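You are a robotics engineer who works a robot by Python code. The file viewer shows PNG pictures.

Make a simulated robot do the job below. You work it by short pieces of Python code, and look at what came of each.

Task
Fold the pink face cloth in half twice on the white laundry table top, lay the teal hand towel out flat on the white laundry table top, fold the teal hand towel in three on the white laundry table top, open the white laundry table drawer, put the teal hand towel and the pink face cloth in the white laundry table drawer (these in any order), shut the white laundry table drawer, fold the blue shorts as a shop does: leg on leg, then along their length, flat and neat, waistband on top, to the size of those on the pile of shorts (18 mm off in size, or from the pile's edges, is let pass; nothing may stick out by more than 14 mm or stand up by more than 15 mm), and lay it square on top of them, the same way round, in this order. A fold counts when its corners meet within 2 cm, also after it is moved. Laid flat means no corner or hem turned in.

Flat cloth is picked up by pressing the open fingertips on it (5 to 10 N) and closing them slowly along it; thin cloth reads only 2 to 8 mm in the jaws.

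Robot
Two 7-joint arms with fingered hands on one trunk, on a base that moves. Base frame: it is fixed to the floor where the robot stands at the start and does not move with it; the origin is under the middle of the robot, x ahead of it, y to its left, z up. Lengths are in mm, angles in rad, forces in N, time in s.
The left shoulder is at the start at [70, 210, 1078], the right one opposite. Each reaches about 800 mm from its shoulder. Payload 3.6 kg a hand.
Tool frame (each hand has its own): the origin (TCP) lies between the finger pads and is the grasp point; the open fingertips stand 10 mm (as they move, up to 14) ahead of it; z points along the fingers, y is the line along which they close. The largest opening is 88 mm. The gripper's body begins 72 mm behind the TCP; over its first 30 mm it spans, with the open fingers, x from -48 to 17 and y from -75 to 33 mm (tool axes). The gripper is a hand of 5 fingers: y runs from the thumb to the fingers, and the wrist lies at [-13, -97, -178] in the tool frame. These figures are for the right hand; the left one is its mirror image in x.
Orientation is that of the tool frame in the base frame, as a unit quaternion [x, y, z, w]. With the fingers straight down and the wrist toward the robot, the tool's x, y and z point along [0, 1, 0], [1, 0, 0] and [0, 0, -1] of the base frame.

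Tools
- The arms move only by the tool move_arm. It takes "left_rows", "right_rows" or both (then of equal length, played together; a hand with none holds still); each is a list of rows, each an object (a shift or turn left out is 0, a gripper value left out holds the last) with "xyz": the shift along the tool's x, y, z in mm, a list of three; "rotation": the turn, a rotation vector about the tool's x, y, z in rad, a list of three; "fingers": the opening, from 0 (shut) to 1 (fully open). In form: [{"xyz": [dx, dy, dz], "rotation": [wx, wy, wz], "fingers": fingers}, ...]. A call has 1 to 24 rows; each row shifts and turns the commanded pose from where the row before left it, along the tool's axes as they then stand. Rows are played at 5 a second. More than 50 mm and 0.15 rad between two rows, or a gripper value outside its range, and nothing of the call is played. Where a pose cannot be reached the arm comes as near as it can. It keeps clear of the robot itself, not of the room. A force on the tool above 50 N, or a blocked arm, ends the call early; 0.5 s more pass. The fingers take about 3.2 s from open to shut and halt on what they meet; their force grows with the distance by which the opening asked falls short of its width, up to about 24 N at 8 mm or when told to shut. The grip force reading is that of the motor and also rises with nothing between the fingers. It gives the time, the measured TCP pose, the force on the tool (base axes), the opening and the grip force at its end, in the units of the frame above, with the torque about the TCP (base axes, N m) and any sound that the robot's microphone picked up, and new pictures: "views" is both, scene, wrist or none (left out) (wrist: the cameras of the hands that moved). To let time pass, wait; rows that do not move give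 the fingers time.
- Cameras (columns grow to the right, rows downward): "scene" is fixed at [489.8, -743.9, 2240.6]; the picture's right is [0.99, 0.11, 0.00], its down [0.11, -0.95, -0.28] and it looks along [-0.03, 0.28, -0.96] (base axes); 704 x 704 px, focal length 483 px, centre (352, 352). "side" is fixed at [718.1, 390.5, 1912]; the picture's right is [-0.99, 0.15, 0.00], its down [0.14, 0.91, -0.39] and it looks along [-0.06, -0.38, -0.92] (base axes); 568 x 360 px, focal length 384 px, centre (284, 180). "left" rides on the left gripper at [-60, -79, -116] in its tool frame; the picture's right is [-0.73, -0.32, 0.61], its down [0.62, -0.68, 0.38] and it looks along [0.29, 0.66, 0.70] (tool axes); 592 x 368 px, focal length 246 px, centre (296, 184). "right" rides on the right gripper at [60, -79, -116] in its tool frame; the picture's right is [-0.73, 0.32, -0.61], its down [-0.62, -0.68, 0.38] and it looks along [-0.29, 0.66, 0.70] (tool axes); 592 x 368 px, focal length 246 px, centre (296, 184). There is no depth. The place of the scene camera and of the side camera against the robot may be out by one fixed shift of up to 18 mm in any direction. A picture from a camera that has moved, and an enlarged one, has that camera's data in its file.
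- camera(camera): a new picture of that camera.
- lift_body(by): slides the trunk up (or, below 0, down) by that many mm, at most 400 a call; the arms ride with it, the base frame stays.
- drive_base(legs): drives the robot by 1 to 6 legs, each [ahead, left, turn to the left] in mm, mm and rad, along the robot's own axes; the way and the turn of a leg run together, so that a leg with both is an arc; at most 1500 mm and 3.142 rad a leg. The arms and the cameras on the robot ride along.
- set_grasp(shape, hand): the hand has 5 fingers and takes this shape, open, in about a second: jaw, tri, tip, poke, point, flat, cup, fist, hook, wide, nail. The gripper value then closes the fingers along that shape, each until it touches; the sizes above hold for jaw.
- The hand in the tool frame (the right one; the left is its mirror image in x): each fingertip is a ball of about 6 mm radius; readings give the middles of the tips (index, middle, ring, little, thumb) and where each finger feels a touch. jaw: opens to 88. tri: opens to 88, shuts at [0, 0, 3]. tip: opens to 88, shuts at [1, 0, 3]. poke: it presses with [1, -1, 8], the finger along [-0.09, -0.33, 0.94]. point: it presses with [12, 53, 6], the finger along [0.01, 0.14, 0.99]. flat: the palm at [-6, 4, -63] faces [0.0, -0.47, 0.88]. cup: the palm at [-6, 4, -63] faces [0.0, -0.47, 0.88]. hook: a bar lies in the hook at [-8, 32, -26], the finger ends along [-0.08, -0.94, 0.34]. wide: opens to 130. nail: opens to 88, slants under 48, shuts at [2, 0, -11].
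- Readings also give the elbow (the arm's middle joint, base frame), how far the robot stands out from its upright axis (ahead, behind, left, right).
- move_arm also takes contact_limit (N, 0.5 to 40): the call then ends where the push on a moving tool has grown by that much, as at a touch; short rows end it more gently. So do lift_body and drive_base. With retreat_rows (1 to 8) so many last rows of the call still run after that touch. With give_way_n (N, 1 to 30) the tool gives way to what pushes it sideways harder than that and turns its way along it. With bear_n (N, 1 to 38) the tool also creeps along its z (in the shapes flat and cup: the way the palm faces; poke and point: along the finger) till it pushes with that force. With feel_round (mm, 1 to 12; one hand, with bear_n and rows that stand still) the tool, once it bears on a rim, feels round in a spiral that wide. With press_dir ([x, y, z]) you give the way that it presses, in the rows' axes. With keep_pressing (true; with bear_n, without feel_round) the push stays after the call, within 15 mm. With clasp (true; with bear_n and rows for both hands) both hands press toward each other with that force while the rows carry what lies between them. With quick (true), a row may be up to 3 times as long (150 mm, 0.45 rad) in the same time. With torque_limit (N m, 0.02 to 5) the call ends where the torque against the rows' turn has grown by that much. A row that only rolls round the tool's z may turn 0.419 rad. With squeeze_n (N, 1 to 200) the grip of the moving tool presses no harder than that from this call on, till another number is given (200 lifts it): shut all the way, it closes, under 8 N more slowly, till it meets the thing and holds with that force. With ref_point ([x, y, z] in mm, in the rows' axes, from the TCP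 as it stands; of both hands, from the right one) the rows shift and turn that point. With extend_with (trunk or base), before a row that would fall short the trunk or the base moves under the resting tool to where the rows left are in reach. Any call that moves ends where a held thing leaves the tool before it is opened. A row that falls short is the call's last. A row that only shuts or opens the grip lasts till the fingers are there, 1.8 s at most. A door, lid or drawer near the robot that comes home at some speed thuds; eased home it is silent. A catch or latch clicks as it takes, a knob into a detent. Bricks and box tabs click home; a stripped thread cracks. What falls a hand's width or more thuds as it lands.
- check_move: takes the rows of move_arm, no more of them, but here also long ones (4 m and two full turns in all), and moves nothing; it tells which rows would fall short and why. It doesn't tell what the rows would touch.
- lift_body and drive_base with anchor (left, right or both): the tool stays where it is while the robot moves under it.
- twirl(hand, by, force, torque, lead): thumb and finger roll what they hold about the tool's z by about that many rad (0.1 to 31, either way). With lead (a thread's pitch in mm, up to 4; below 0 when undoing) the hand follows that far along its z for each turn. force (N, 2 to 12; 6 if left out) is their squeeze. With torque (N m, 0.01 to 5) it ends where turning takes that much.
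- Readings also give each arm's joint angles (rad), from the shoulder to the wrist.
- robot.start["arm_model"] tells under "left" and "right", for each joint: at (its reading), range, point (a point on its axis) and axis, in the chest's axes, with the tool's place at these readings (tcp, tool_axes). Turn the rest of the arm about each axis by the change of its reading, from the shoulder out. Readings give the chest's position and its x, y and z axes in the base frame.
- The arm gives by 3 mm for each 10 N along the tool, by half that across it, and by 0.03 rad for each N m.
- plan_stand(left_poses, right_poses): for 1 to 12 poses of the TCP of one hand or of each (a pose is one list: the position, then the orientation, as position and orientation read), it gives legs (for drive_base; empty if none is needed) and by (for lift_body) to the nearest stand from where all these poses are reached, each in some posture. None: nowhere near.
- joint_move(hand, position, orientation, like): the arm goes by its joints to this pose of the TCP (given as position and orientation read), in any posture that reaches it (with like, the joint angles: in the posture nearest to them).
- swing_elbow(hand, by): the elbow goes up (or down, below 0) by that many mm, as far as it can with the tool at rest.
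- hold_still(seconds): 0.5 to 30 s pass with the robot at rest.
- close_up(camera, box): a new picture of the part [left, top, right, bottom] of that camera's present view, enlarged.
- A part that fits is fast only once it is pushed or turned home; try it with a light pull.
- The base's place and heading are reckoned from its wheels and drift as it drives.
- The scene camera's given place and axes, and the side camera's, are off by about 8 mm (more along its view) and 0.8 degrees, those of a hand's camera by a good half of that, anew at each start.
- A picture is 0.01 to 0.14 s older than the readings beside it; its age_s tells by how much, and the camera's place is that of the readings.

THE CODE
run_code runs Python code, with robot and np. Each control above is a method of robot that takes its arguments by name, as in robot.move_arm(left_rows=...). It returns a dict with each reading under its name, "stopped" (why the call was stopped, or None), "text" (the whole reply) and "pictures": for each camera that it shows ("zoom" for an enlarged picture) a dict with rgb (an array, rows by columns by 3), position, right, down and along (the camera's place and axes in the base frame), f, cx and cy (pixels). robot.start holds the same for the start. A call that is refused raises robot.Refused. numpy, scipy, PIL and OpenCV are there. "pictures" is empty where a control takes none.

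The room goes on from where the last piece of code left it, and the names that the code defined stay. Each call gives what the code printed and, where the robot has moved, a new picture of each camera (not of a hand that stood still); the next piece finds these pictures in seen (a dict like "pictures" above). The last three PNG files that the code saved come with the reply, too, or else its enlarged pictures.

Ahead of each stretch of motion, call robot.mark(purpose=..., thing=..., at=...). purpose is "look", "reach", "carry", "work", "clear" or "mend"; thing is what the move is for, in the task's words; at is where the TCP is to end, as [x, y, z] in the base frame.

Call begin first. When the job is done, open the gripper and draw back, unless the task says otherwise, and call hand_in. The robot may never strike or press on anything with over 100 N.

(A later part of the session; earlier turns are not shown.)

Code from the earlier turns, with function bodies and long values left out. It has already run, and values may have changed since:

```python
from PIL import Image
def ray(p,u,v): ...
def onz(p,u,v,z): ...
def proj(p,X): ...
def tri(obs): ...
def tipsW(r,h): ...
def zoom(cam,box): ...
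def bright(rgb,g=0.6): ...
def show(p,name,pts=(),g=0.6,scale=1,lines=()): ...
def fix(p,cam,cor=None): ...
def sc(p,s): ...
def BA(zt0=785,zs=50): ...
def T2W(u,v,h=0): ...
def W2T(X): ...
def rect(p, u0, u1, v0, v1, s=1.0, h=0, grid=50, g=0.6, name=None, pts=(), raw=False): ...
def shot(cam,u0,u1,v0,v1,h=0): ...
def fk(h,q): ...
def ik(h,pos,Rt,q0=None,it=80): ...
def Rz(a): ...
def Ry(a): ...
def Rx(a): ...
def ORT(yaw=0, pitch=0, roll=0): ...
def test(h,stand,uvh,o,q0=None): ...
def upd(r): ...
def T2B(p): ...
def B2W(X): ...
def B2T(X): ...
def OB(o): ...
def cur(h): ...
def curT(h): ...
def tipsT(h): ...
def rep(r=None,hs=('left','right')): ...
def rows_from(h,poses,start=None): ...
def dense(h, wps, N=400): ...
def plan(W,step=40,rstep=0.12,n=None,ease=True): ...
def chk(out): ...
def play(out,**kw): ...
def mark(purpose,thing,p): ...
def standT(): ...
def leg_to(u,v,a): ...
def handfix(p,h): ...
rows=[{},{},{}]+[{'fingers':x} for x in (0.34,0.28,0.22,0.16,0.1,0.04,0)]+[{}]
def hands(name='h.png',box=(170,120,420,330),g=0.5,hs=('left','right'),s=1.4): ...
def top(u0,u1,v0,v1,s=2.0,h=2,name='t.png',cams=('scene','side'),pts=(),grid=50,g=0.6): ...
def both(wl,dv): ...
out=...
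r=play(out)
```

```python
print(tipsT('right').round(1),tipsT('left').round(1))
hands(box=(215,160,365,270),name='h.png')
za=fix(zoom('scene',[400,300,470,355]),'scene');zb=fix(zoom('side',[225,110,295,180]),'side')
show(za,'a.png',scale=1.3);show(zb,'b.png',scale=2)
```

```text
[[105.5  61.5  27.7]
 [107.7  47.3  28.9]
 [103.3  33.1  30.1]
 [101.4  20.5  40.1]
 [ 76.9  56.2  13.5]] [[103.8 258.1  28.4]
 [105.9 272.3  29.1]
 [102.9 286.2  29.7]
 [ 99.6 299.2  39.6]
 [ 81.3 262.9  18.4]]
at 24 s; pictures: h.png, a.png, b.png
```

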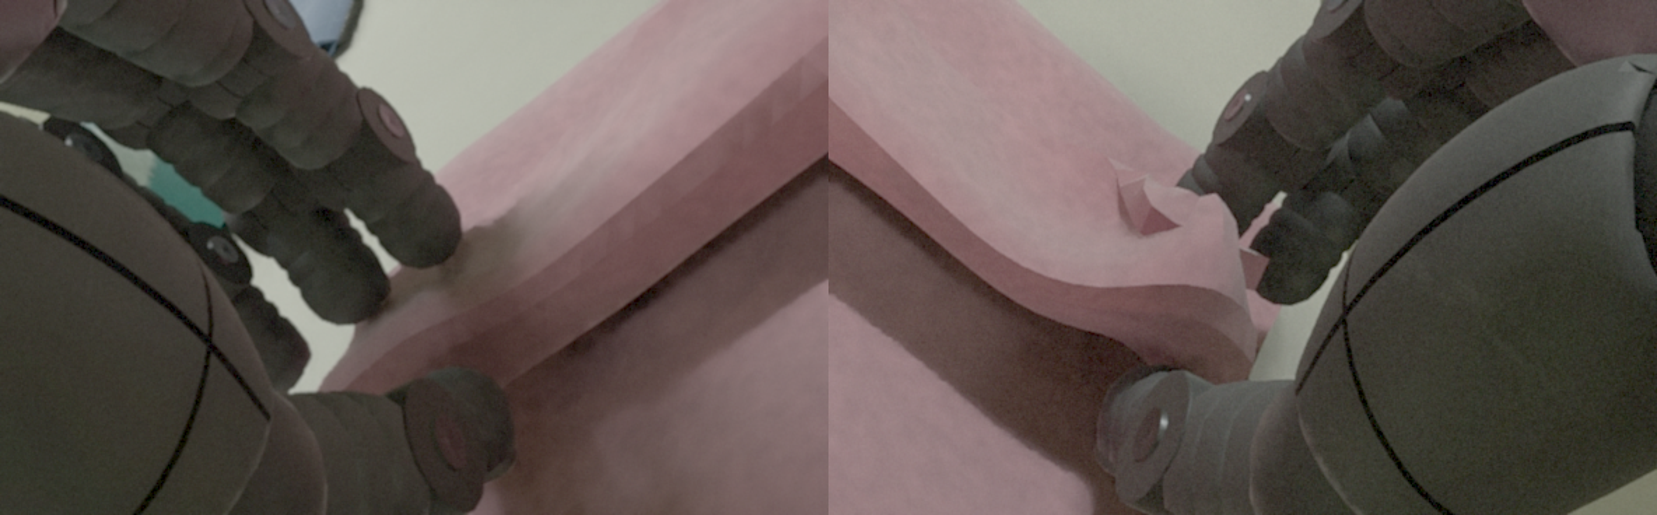

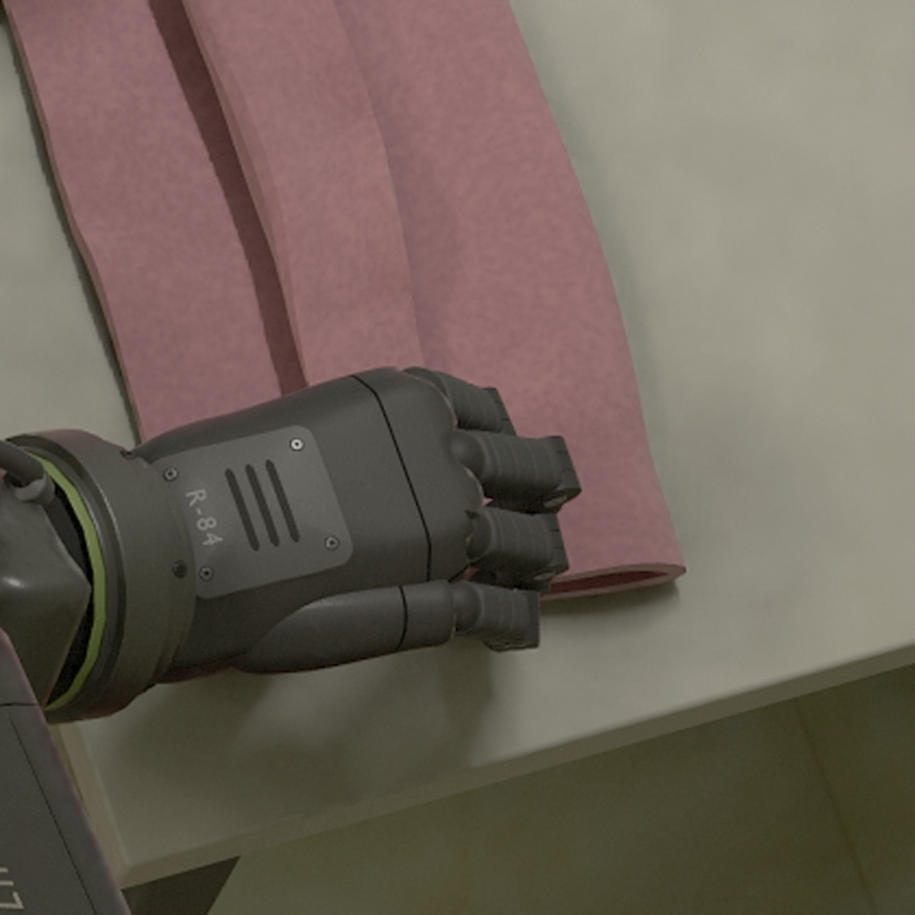

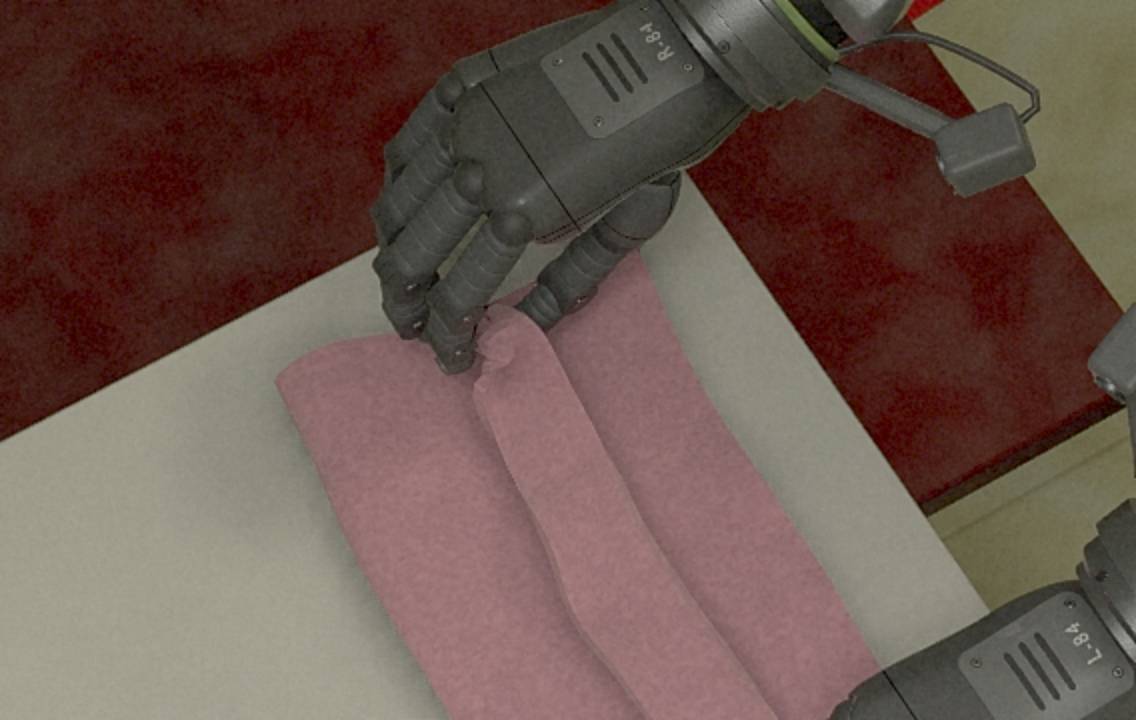

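```python
def W2(wl,dv,fg=None):
    return {'right':[((p[0],dv[0],p[1]),o,f_) for p,o,f_ in wl],'left':[((p[0],dv[1],p[1]),o,f_) for p,o,f_ in wl]}
wl=[((97,36),(0,12),0.55),((100,23),(0,1),0.55),((60,22),(0,1),0.55),((10,22),(0,1),0.55)]
out=plan(W2(wl,(70,250)),step=15,rstep=0.1);c_=chk(out)
```

```text
14 rows: every row is in reach
left fingertips at the last pose, as now bent (base frame): [[598.0, -76.0, 799.0], [592.0, -63.0, 799.0], [583.0, -52.0, 802.0], [580.0, -39.0, 812.0], [570.0, -83.0, 800.0]]
right fingertips at the last pose, as now bent (base frame): [[662.0, -233.0, 799.0], [668.0, -246.0, 799.0], [670.0, -260.0, 802.0], [676.0, -272.0, 812.0], [636.0, -249.0, 799.0]]
at 24 s; pictures: scene, side
```

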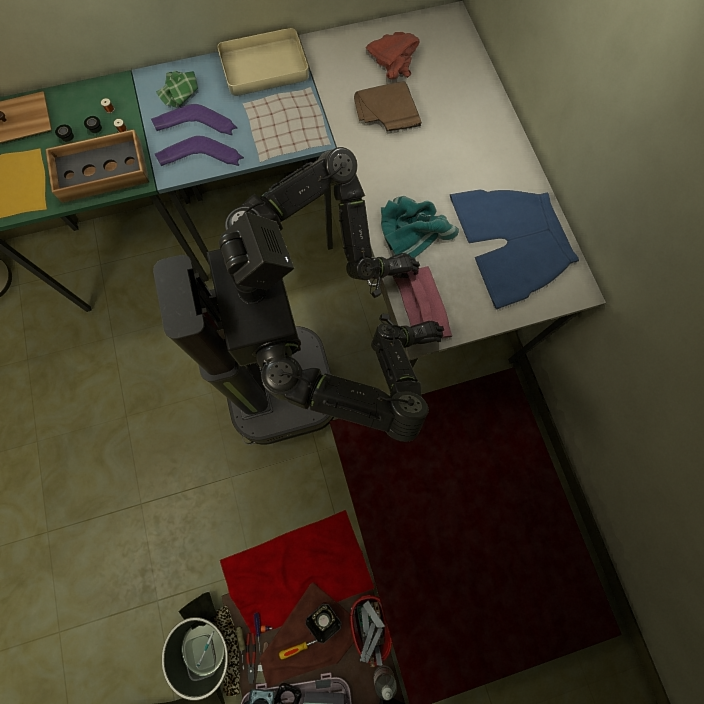

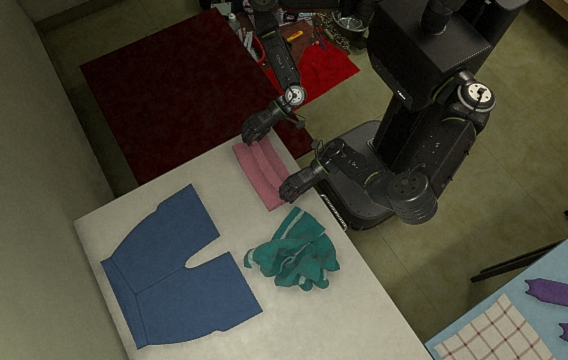

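```python
wl=[((95,35),(0,12),0.55),((98,23),(0,1),0.55),((55,22),(0,1),0.55)]
out=plan(W2(wl,(66,252)),step=10,rstep=0.08)
mark('mend','pink face cloth',(55,66,22))
r=play(out);rep(r);print(tipsT('right').round(1),tipsT('left').round(1))
top(0,220,0,330,name='t.png',s=2.4);hands(box=(130,100,460,330))
```

```text
left T [ 55.6 252.1  21.7] o [0.1 1.1 0. ] F [-0.2, 0.4, 0.7] w 46.8 g 0.0 q [ 1.81  0.49 -2.19  2.05  0.78 -1.13  1.89]
right T [55.  66.1 21.7] o [-0.2  1.4  0.2] F [0.4, -0.2, 0.4] w 47.4 g 0.0 q [ 1.78  0.63 -2.17  2.09  0.73 -1.09  1.78]
t 27.2 chest z 1078.6
[[85.6 70.4 19.7]
 [84.8 57.  19.2]
 [85.4 42.9 21.2]
 [86.5 30.5 32.7]
 [24.6 65.6 19.1]] [[ 85.3 247.2  18.7]
 [ 84.7 261.6  19.9]
 [ 86.  275.1  21.7]
 [ 87.4 288.2  32.3]
 [ 24.7 251.7  18.1]]
at 28 s; pictures: scene, right, left, side, t.png, h.png
```

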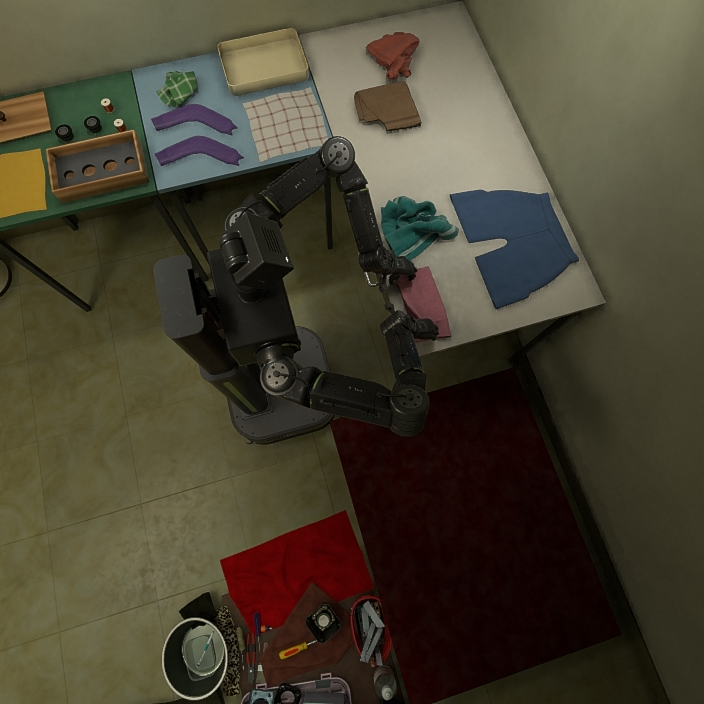

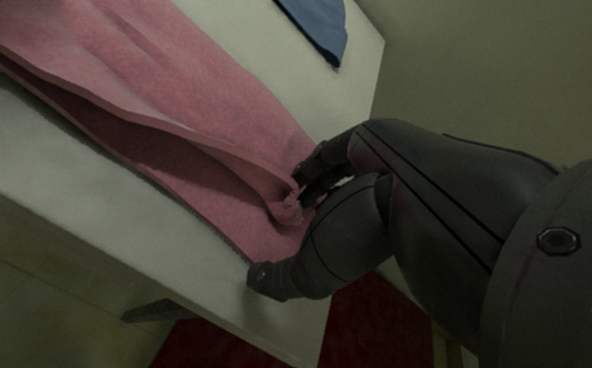

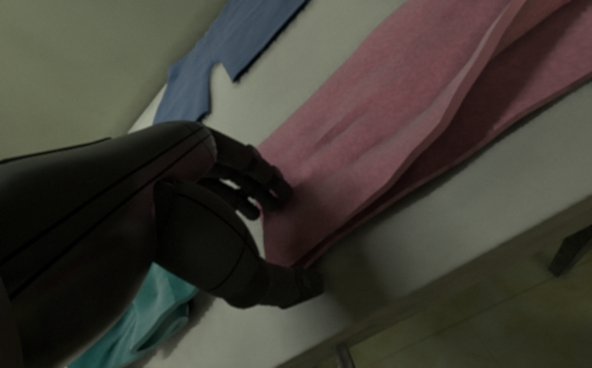

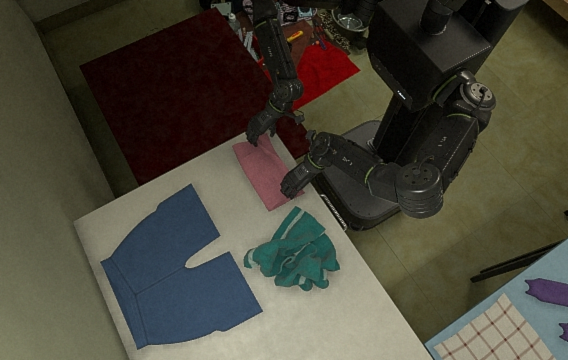

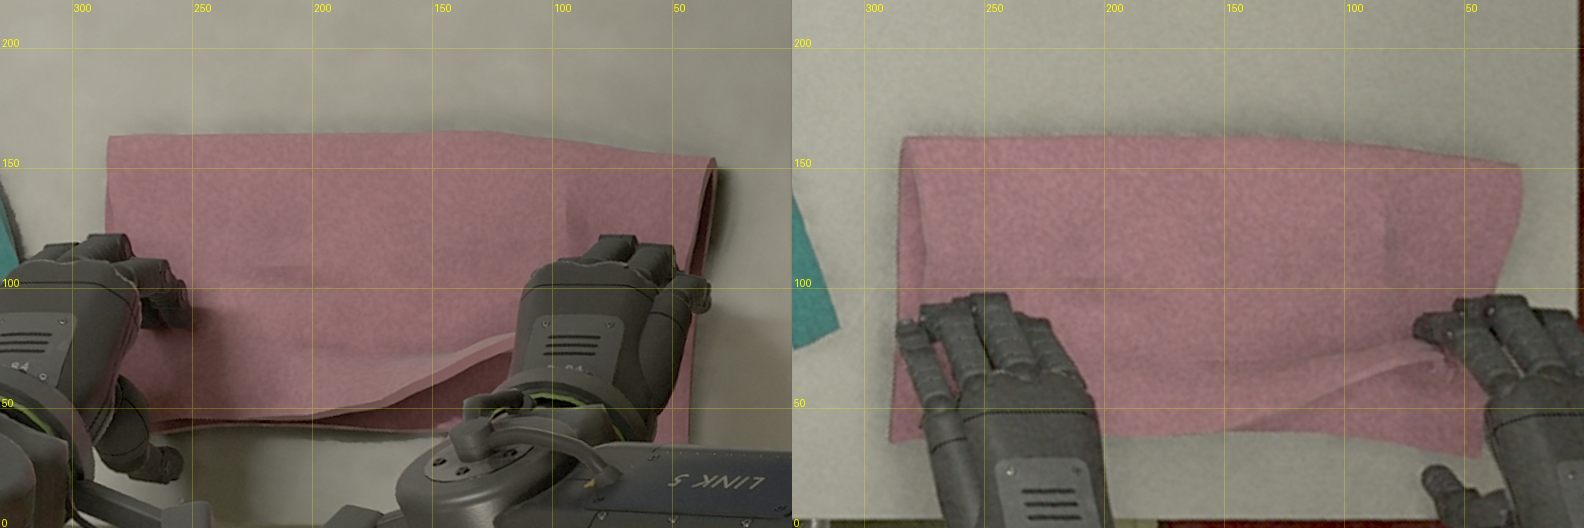

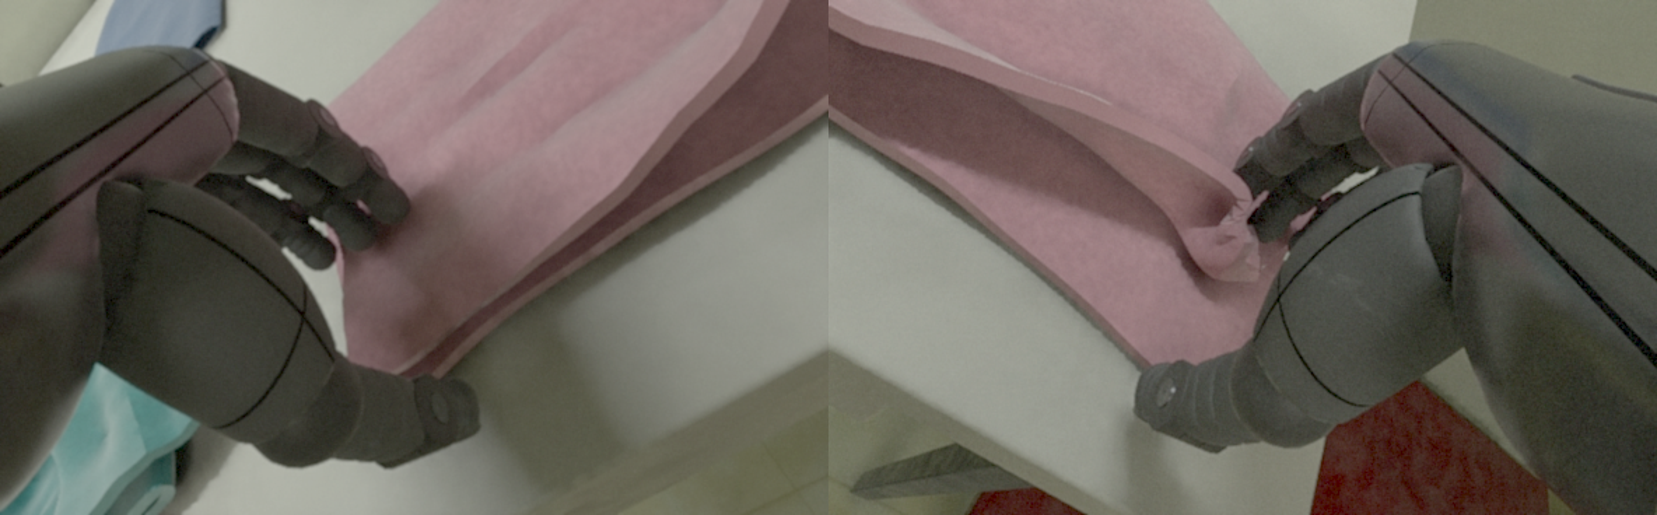

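```python
hands(box=(250,170,340,240),hs=('right',),name='h0.png',s=1.8)
out=plan({'right':[((25,64,22),(0,1)),((8,64,30),(0,1)),((0,64,60),(0,1))],'left':[((50,256,32),(0,1)),((45,270,55),(0,1)),((40,290,90),(0,1))]},step=12)
c_=chk(out)
mark('mend','pink face cloth',(0,64,60))
r=play(out);rep(r)
top(0,220,0,330,name='t.png',s=2.4);hands(box=(200,110,380,230),hs=('right',),s=1.8)
```

```text
11 rows: every row is in reach
left fingertips at the last pose, as now bent (base frame): [[623.0, -22.0, 866.0], [617.0, -9.0, 867.0], [613.0, 4.0, 869.0], [609.0, 16.0, 880.0], [565.0, -41.0, 866.0]]
right fingertips at the last pose, as now bent (base frame): [[670.0, -237.0, 838.0], [675.0, -250.0, 838.0], [681.0, -262.0, 841.0], [687.0, -274.0, 851.0], [615.0, -265.0, 838.0]]
left T [ 39.6 290.5  90. ] o [ 0.1  1.  -0. ] F [0.2, -0.5, -0.2] w 46.8 g 0.0 q [ 2.    0.67 -2.17  2.21  0.93 -1.14  1.76]
right T [-0.8 63.7 60.4] o [-0.2  0.8  0. ] F [-0.3, -0.4, -0.9] w 47.4 g 0.1 q [ 1.88  0.71 -2.13  2.33  0.79 -1.24  1.83]
t 30.3 chest z 1077.9
at 30 s; pictures: scene, right, left, side, h0.png, t.png, h.png
```

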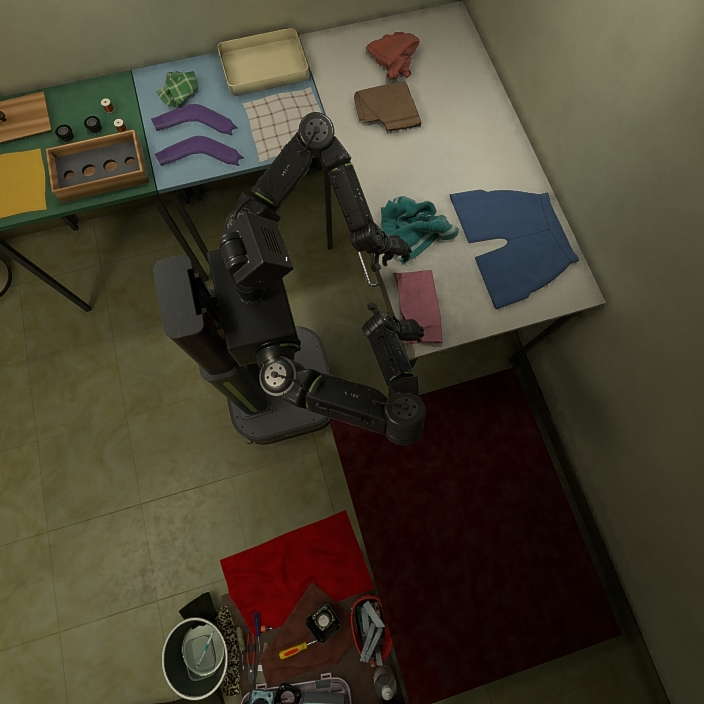

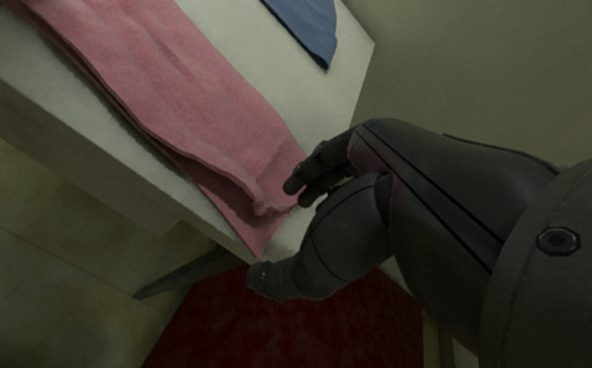

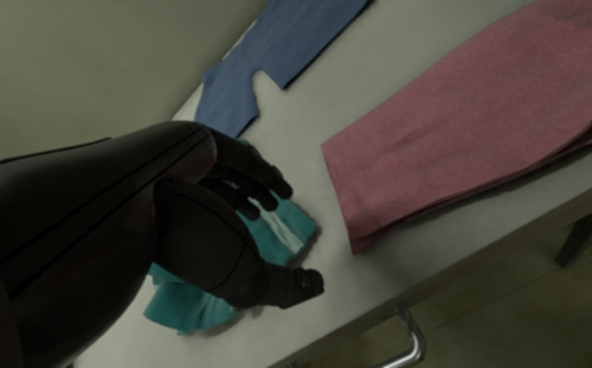

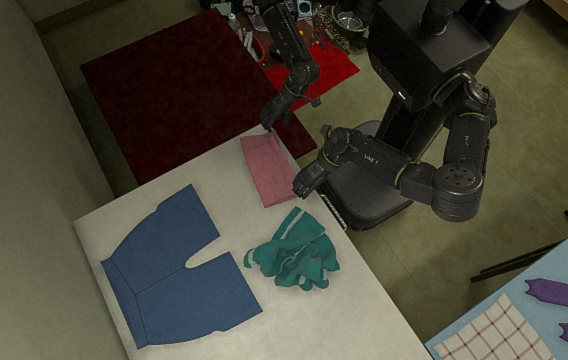

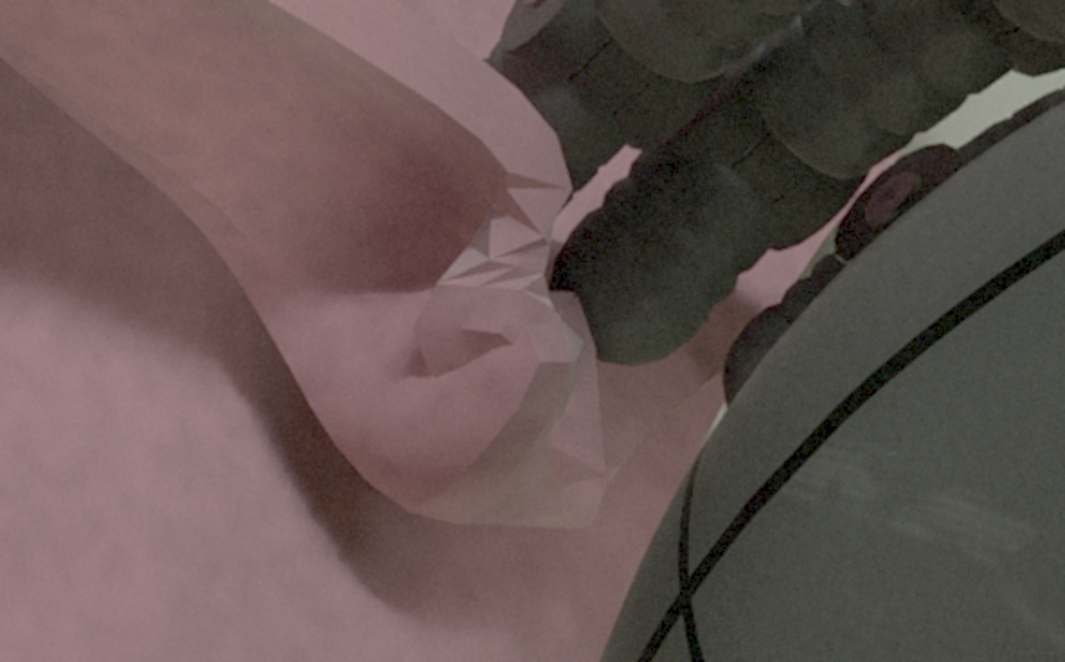

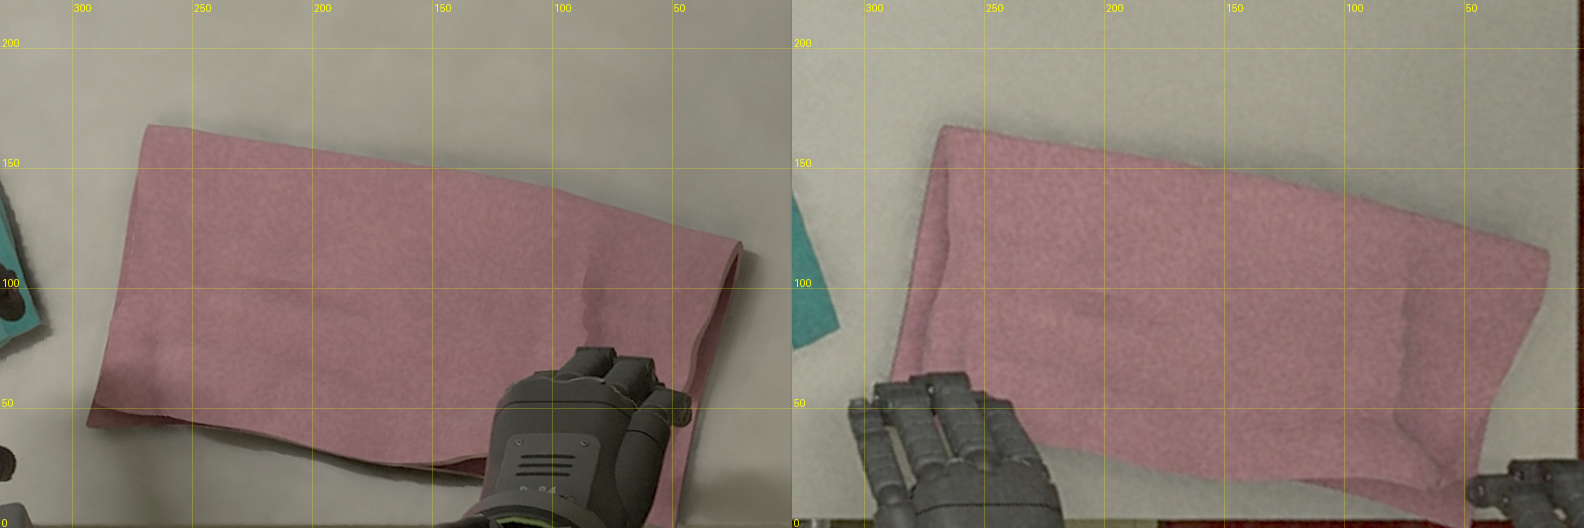

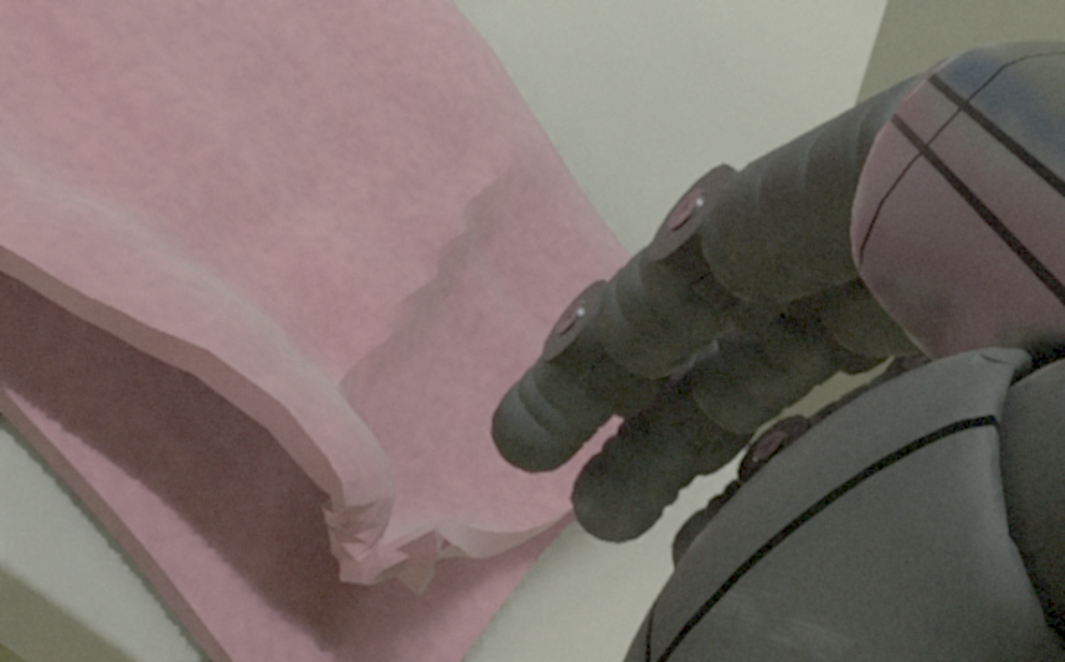

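```python
zb=fix(zoom('side',[245,120,285,150]),'side');show(zb,'b.png',scale=2)
zr=handfix(zoom('right',[225,170,315,260]),'right');show(zr,'a.png',scale=2.2)
rect(handfix(zoom('right',[100,60,330,270]),'right'),-20,160,0,200,s=5,h=8,grid=20,name='t.png')
```

```text
at 30 s; pictures: b.png, a.png, t.png
```

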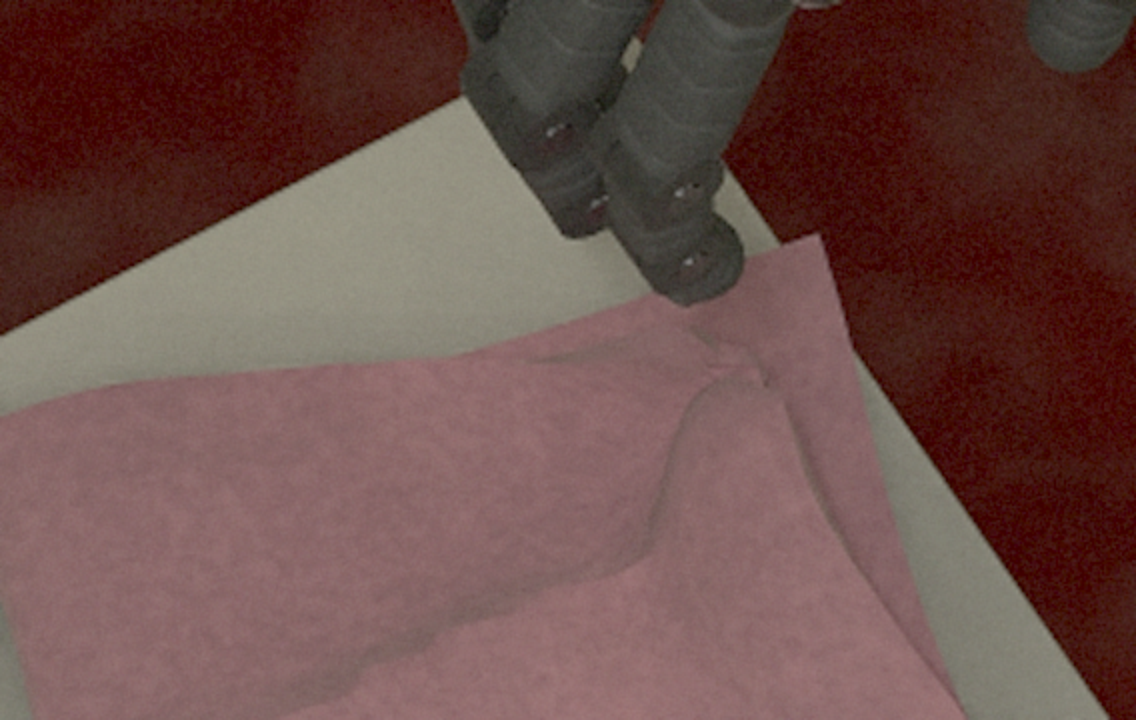

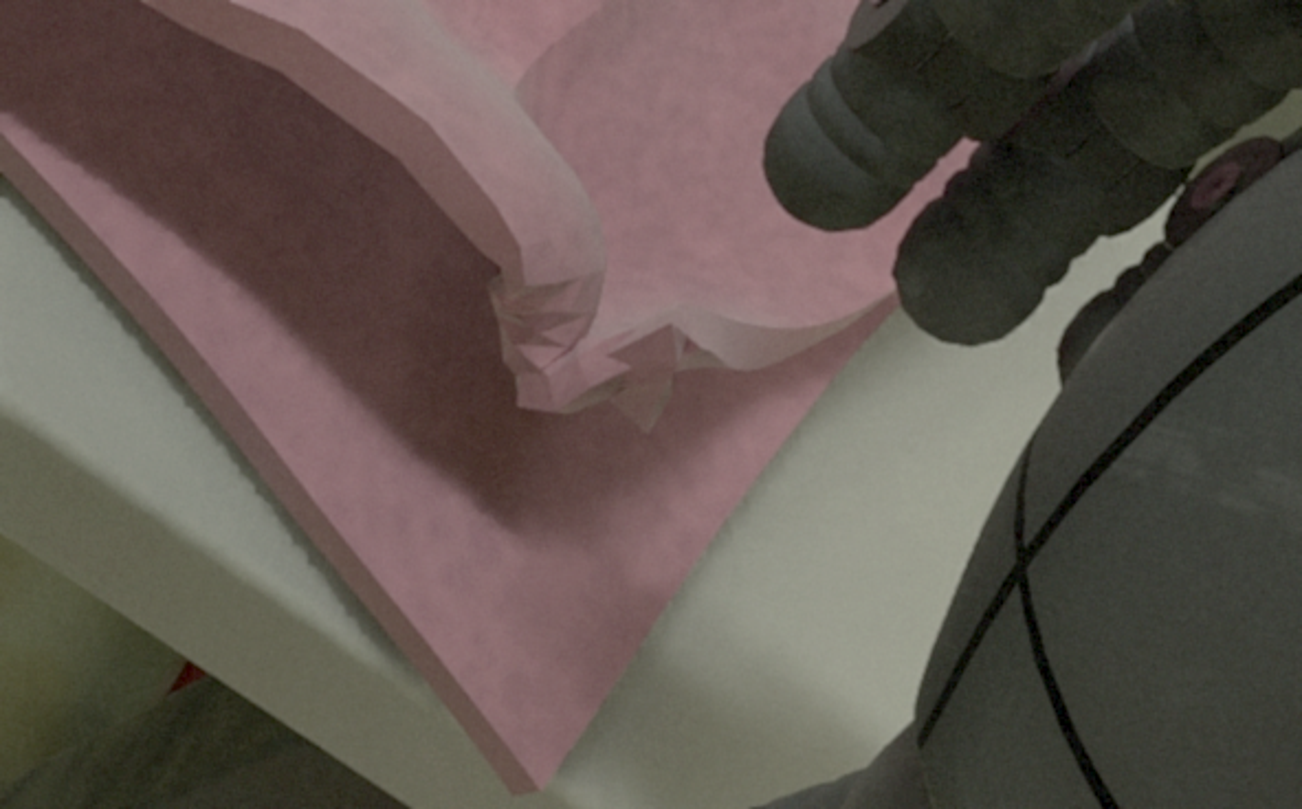

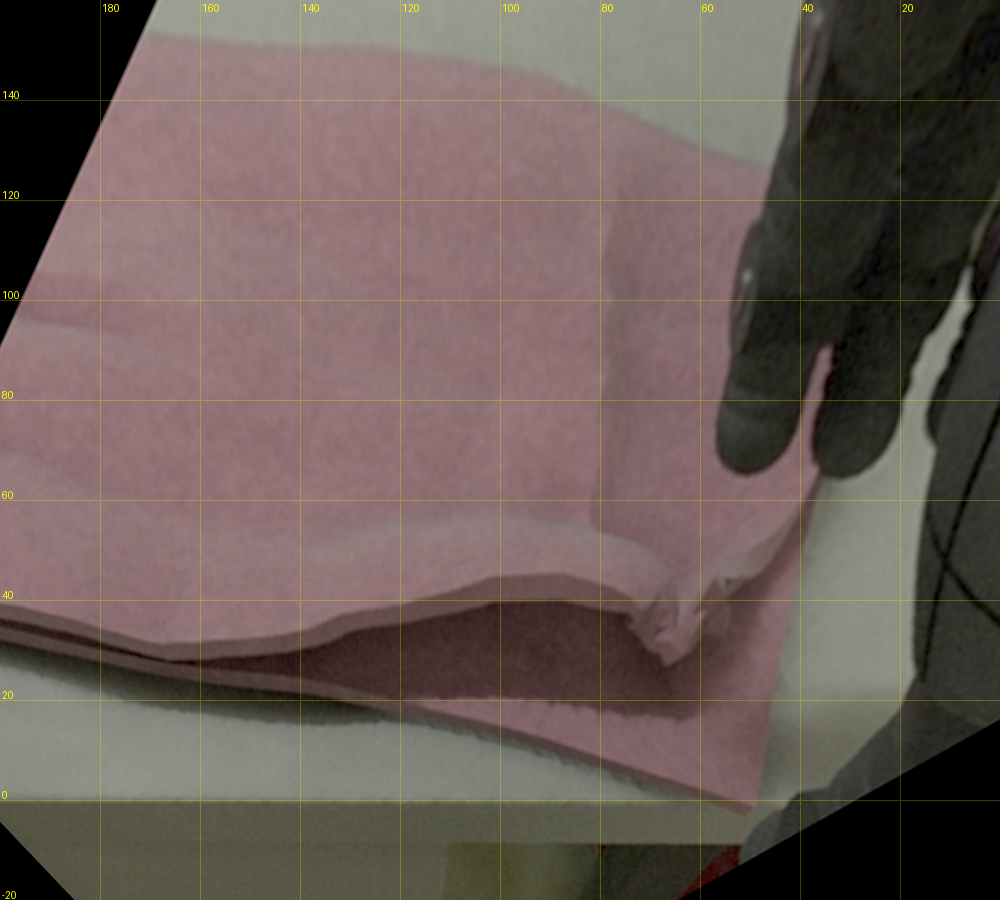

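```python
def trT(obs):
    X,e=tri(obs);return W2T(X).round(1),e
print('accordion',trT([(sc(zr,2.2),545,320),(sc(zb,2),740,378)]))
print('bottom corner',trT([(sc(zr,2.2),540,790),(sc(zb,2),820,235)]))
print('right wing',trT([(sc(zr,2.2),678,318),(sc(zb,2),690,325)]))
print('tip',trT([(sc(zr,2.2),522,400),(sc(zb,2),757,348)]))
```

```text
accordion (array([25.2, 73.1, 23.9]), [0.0, 0.0])
bottom corner (array([-0.7, 49.3,  5.7]), [1.0, 1.0])
right wing (array([28.5, 65.6, 30.8]), [0.4, 0.4])
tip (array([20. , 69.8, 20.9]), [0.9, 0.9])
at 30 s; pictures: none, as the robot has not moved
```

```python
out=plan({'right':[((40,80,55),(25,-2),0.15),((50,85,24),(30,-2),0.15)]},step=20,rstep=0.11);c_=chk(out)
mark('mend','pink face cloth',(50,85,16))
r=play(out)
r=upd(robot.move_arm(right_rows=[{}]*8,bear_n=7));rep(r,['right']);print(tipsT('right').round(1))
hands(box=(215,160,365,290),hs=('right',),s=1.8)
zb=fix(zoom('side',[240,115,290,160]),'side');show(zb,'b.png',scale=2)
```

```text
8 rows: every row is in reach
right fingertips at the last pose, as now bent (base frame): [[697.0, -187.0, 800.0], [708.0, -195.0, 800.0], [720.0, -203.0, 803.0], [731.0, -210.0, 813.0], [664.0, -238.0, 803.0]]
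right T [49.6 85.1 17.2] o [29.8 -2.1 -0.1] F [0.3, -1.4, 6.5] w 12.3 g 0.1 q [ 1.79  0.68 -2.17  2.01  0.89 -0.72  1.16]
t 34.6 chest z 1078.2
[[58.7 95.7 13.9]
 [64.  84.  12.5]
 [72.3 71.9 16.5]
 [80.9 62.  26.6]
 [38.  78.7 14.6]]
at 35 s; pictures: scene, right, side, h.png, b.png
```

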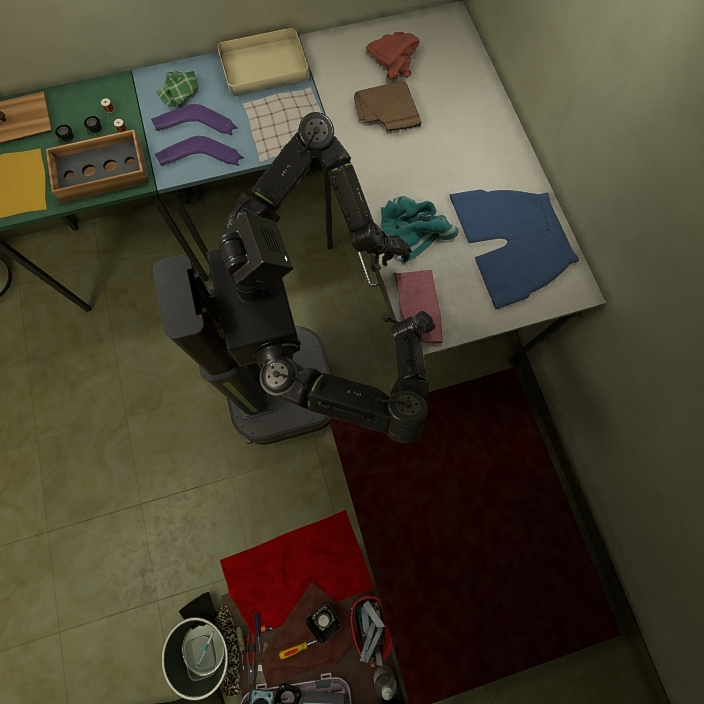

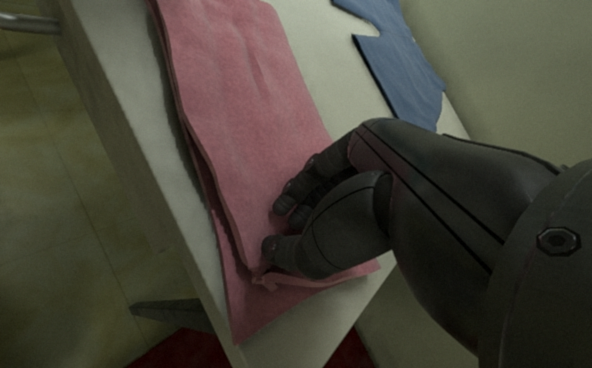

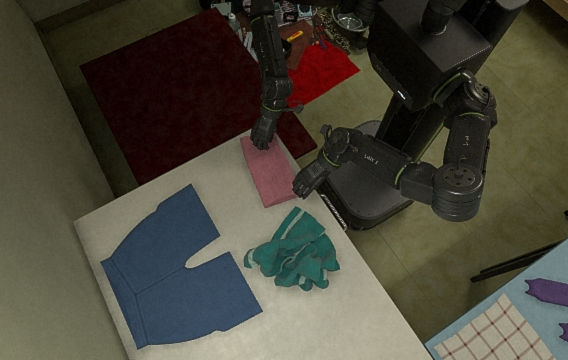

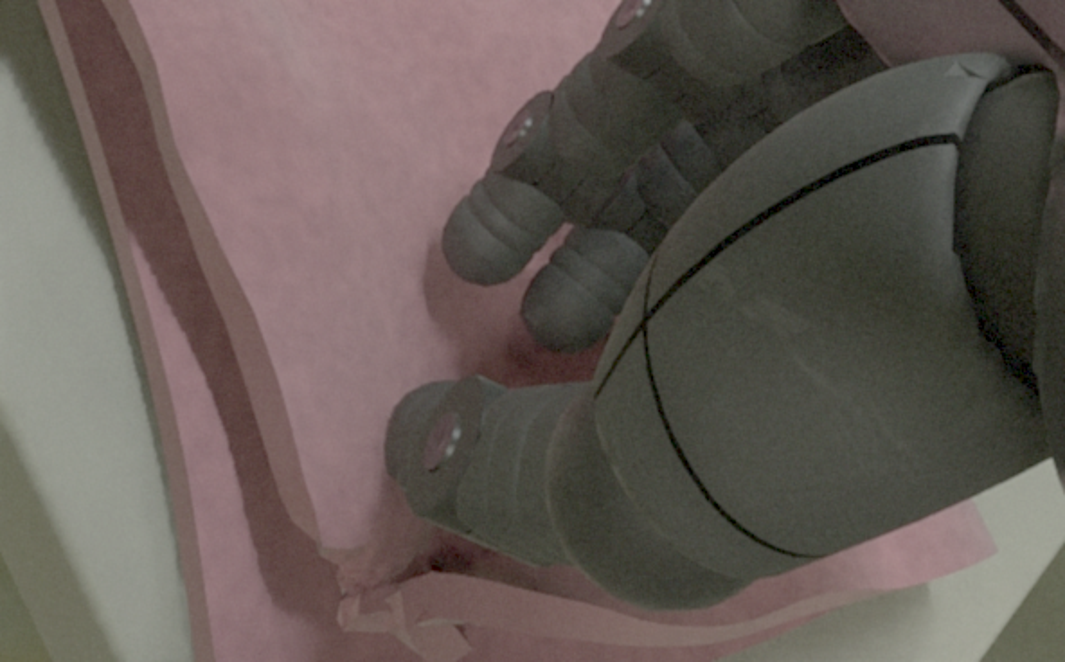

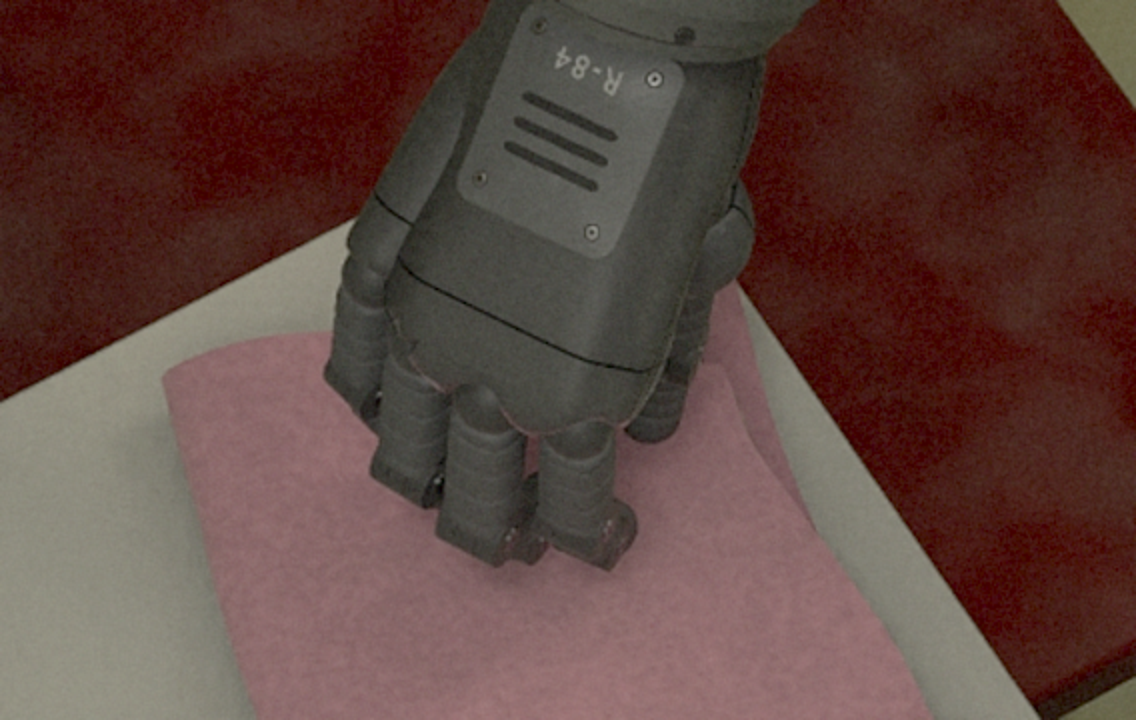

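```python
rows=[{'xyz':[0,-2.2,0],'fingers':0.15+0.05*(i+1)} for i in range(8)]+[{}]*2
mark('mend','pink face cloth',(35,76,17))
r=upd(robot.move_arm(right_rows=rows,bear_n=8));rep(r,['right']);print(tipsT('right').round(1))
hands(box=(190,170,350,345),hs=('right',),s=1.8)
zb=fix(zoom('side',[240,115,290,160]),'side');show(zb,'b.png',scale=2)
```

```text
right T [35.2 77.  15.7] o [30.4 -1.9 -0.1] F [1.0, 1.3, 7.1] w 23.4 g 2.3 q [ 1.78  0.73 -2.17  2.07  0.84 -0.74  1.17]
t 37.2 chest z 1078.2
[[45.3 89.1 11.7]
 [55.3 78.7 12.5]
 [59.4 64.2 14.1]
 [66.7 54.2 25.2]
 [25.8 72.3 16.3]]
at 37 s; pictures: scene, right, side, h.png, b.png
```

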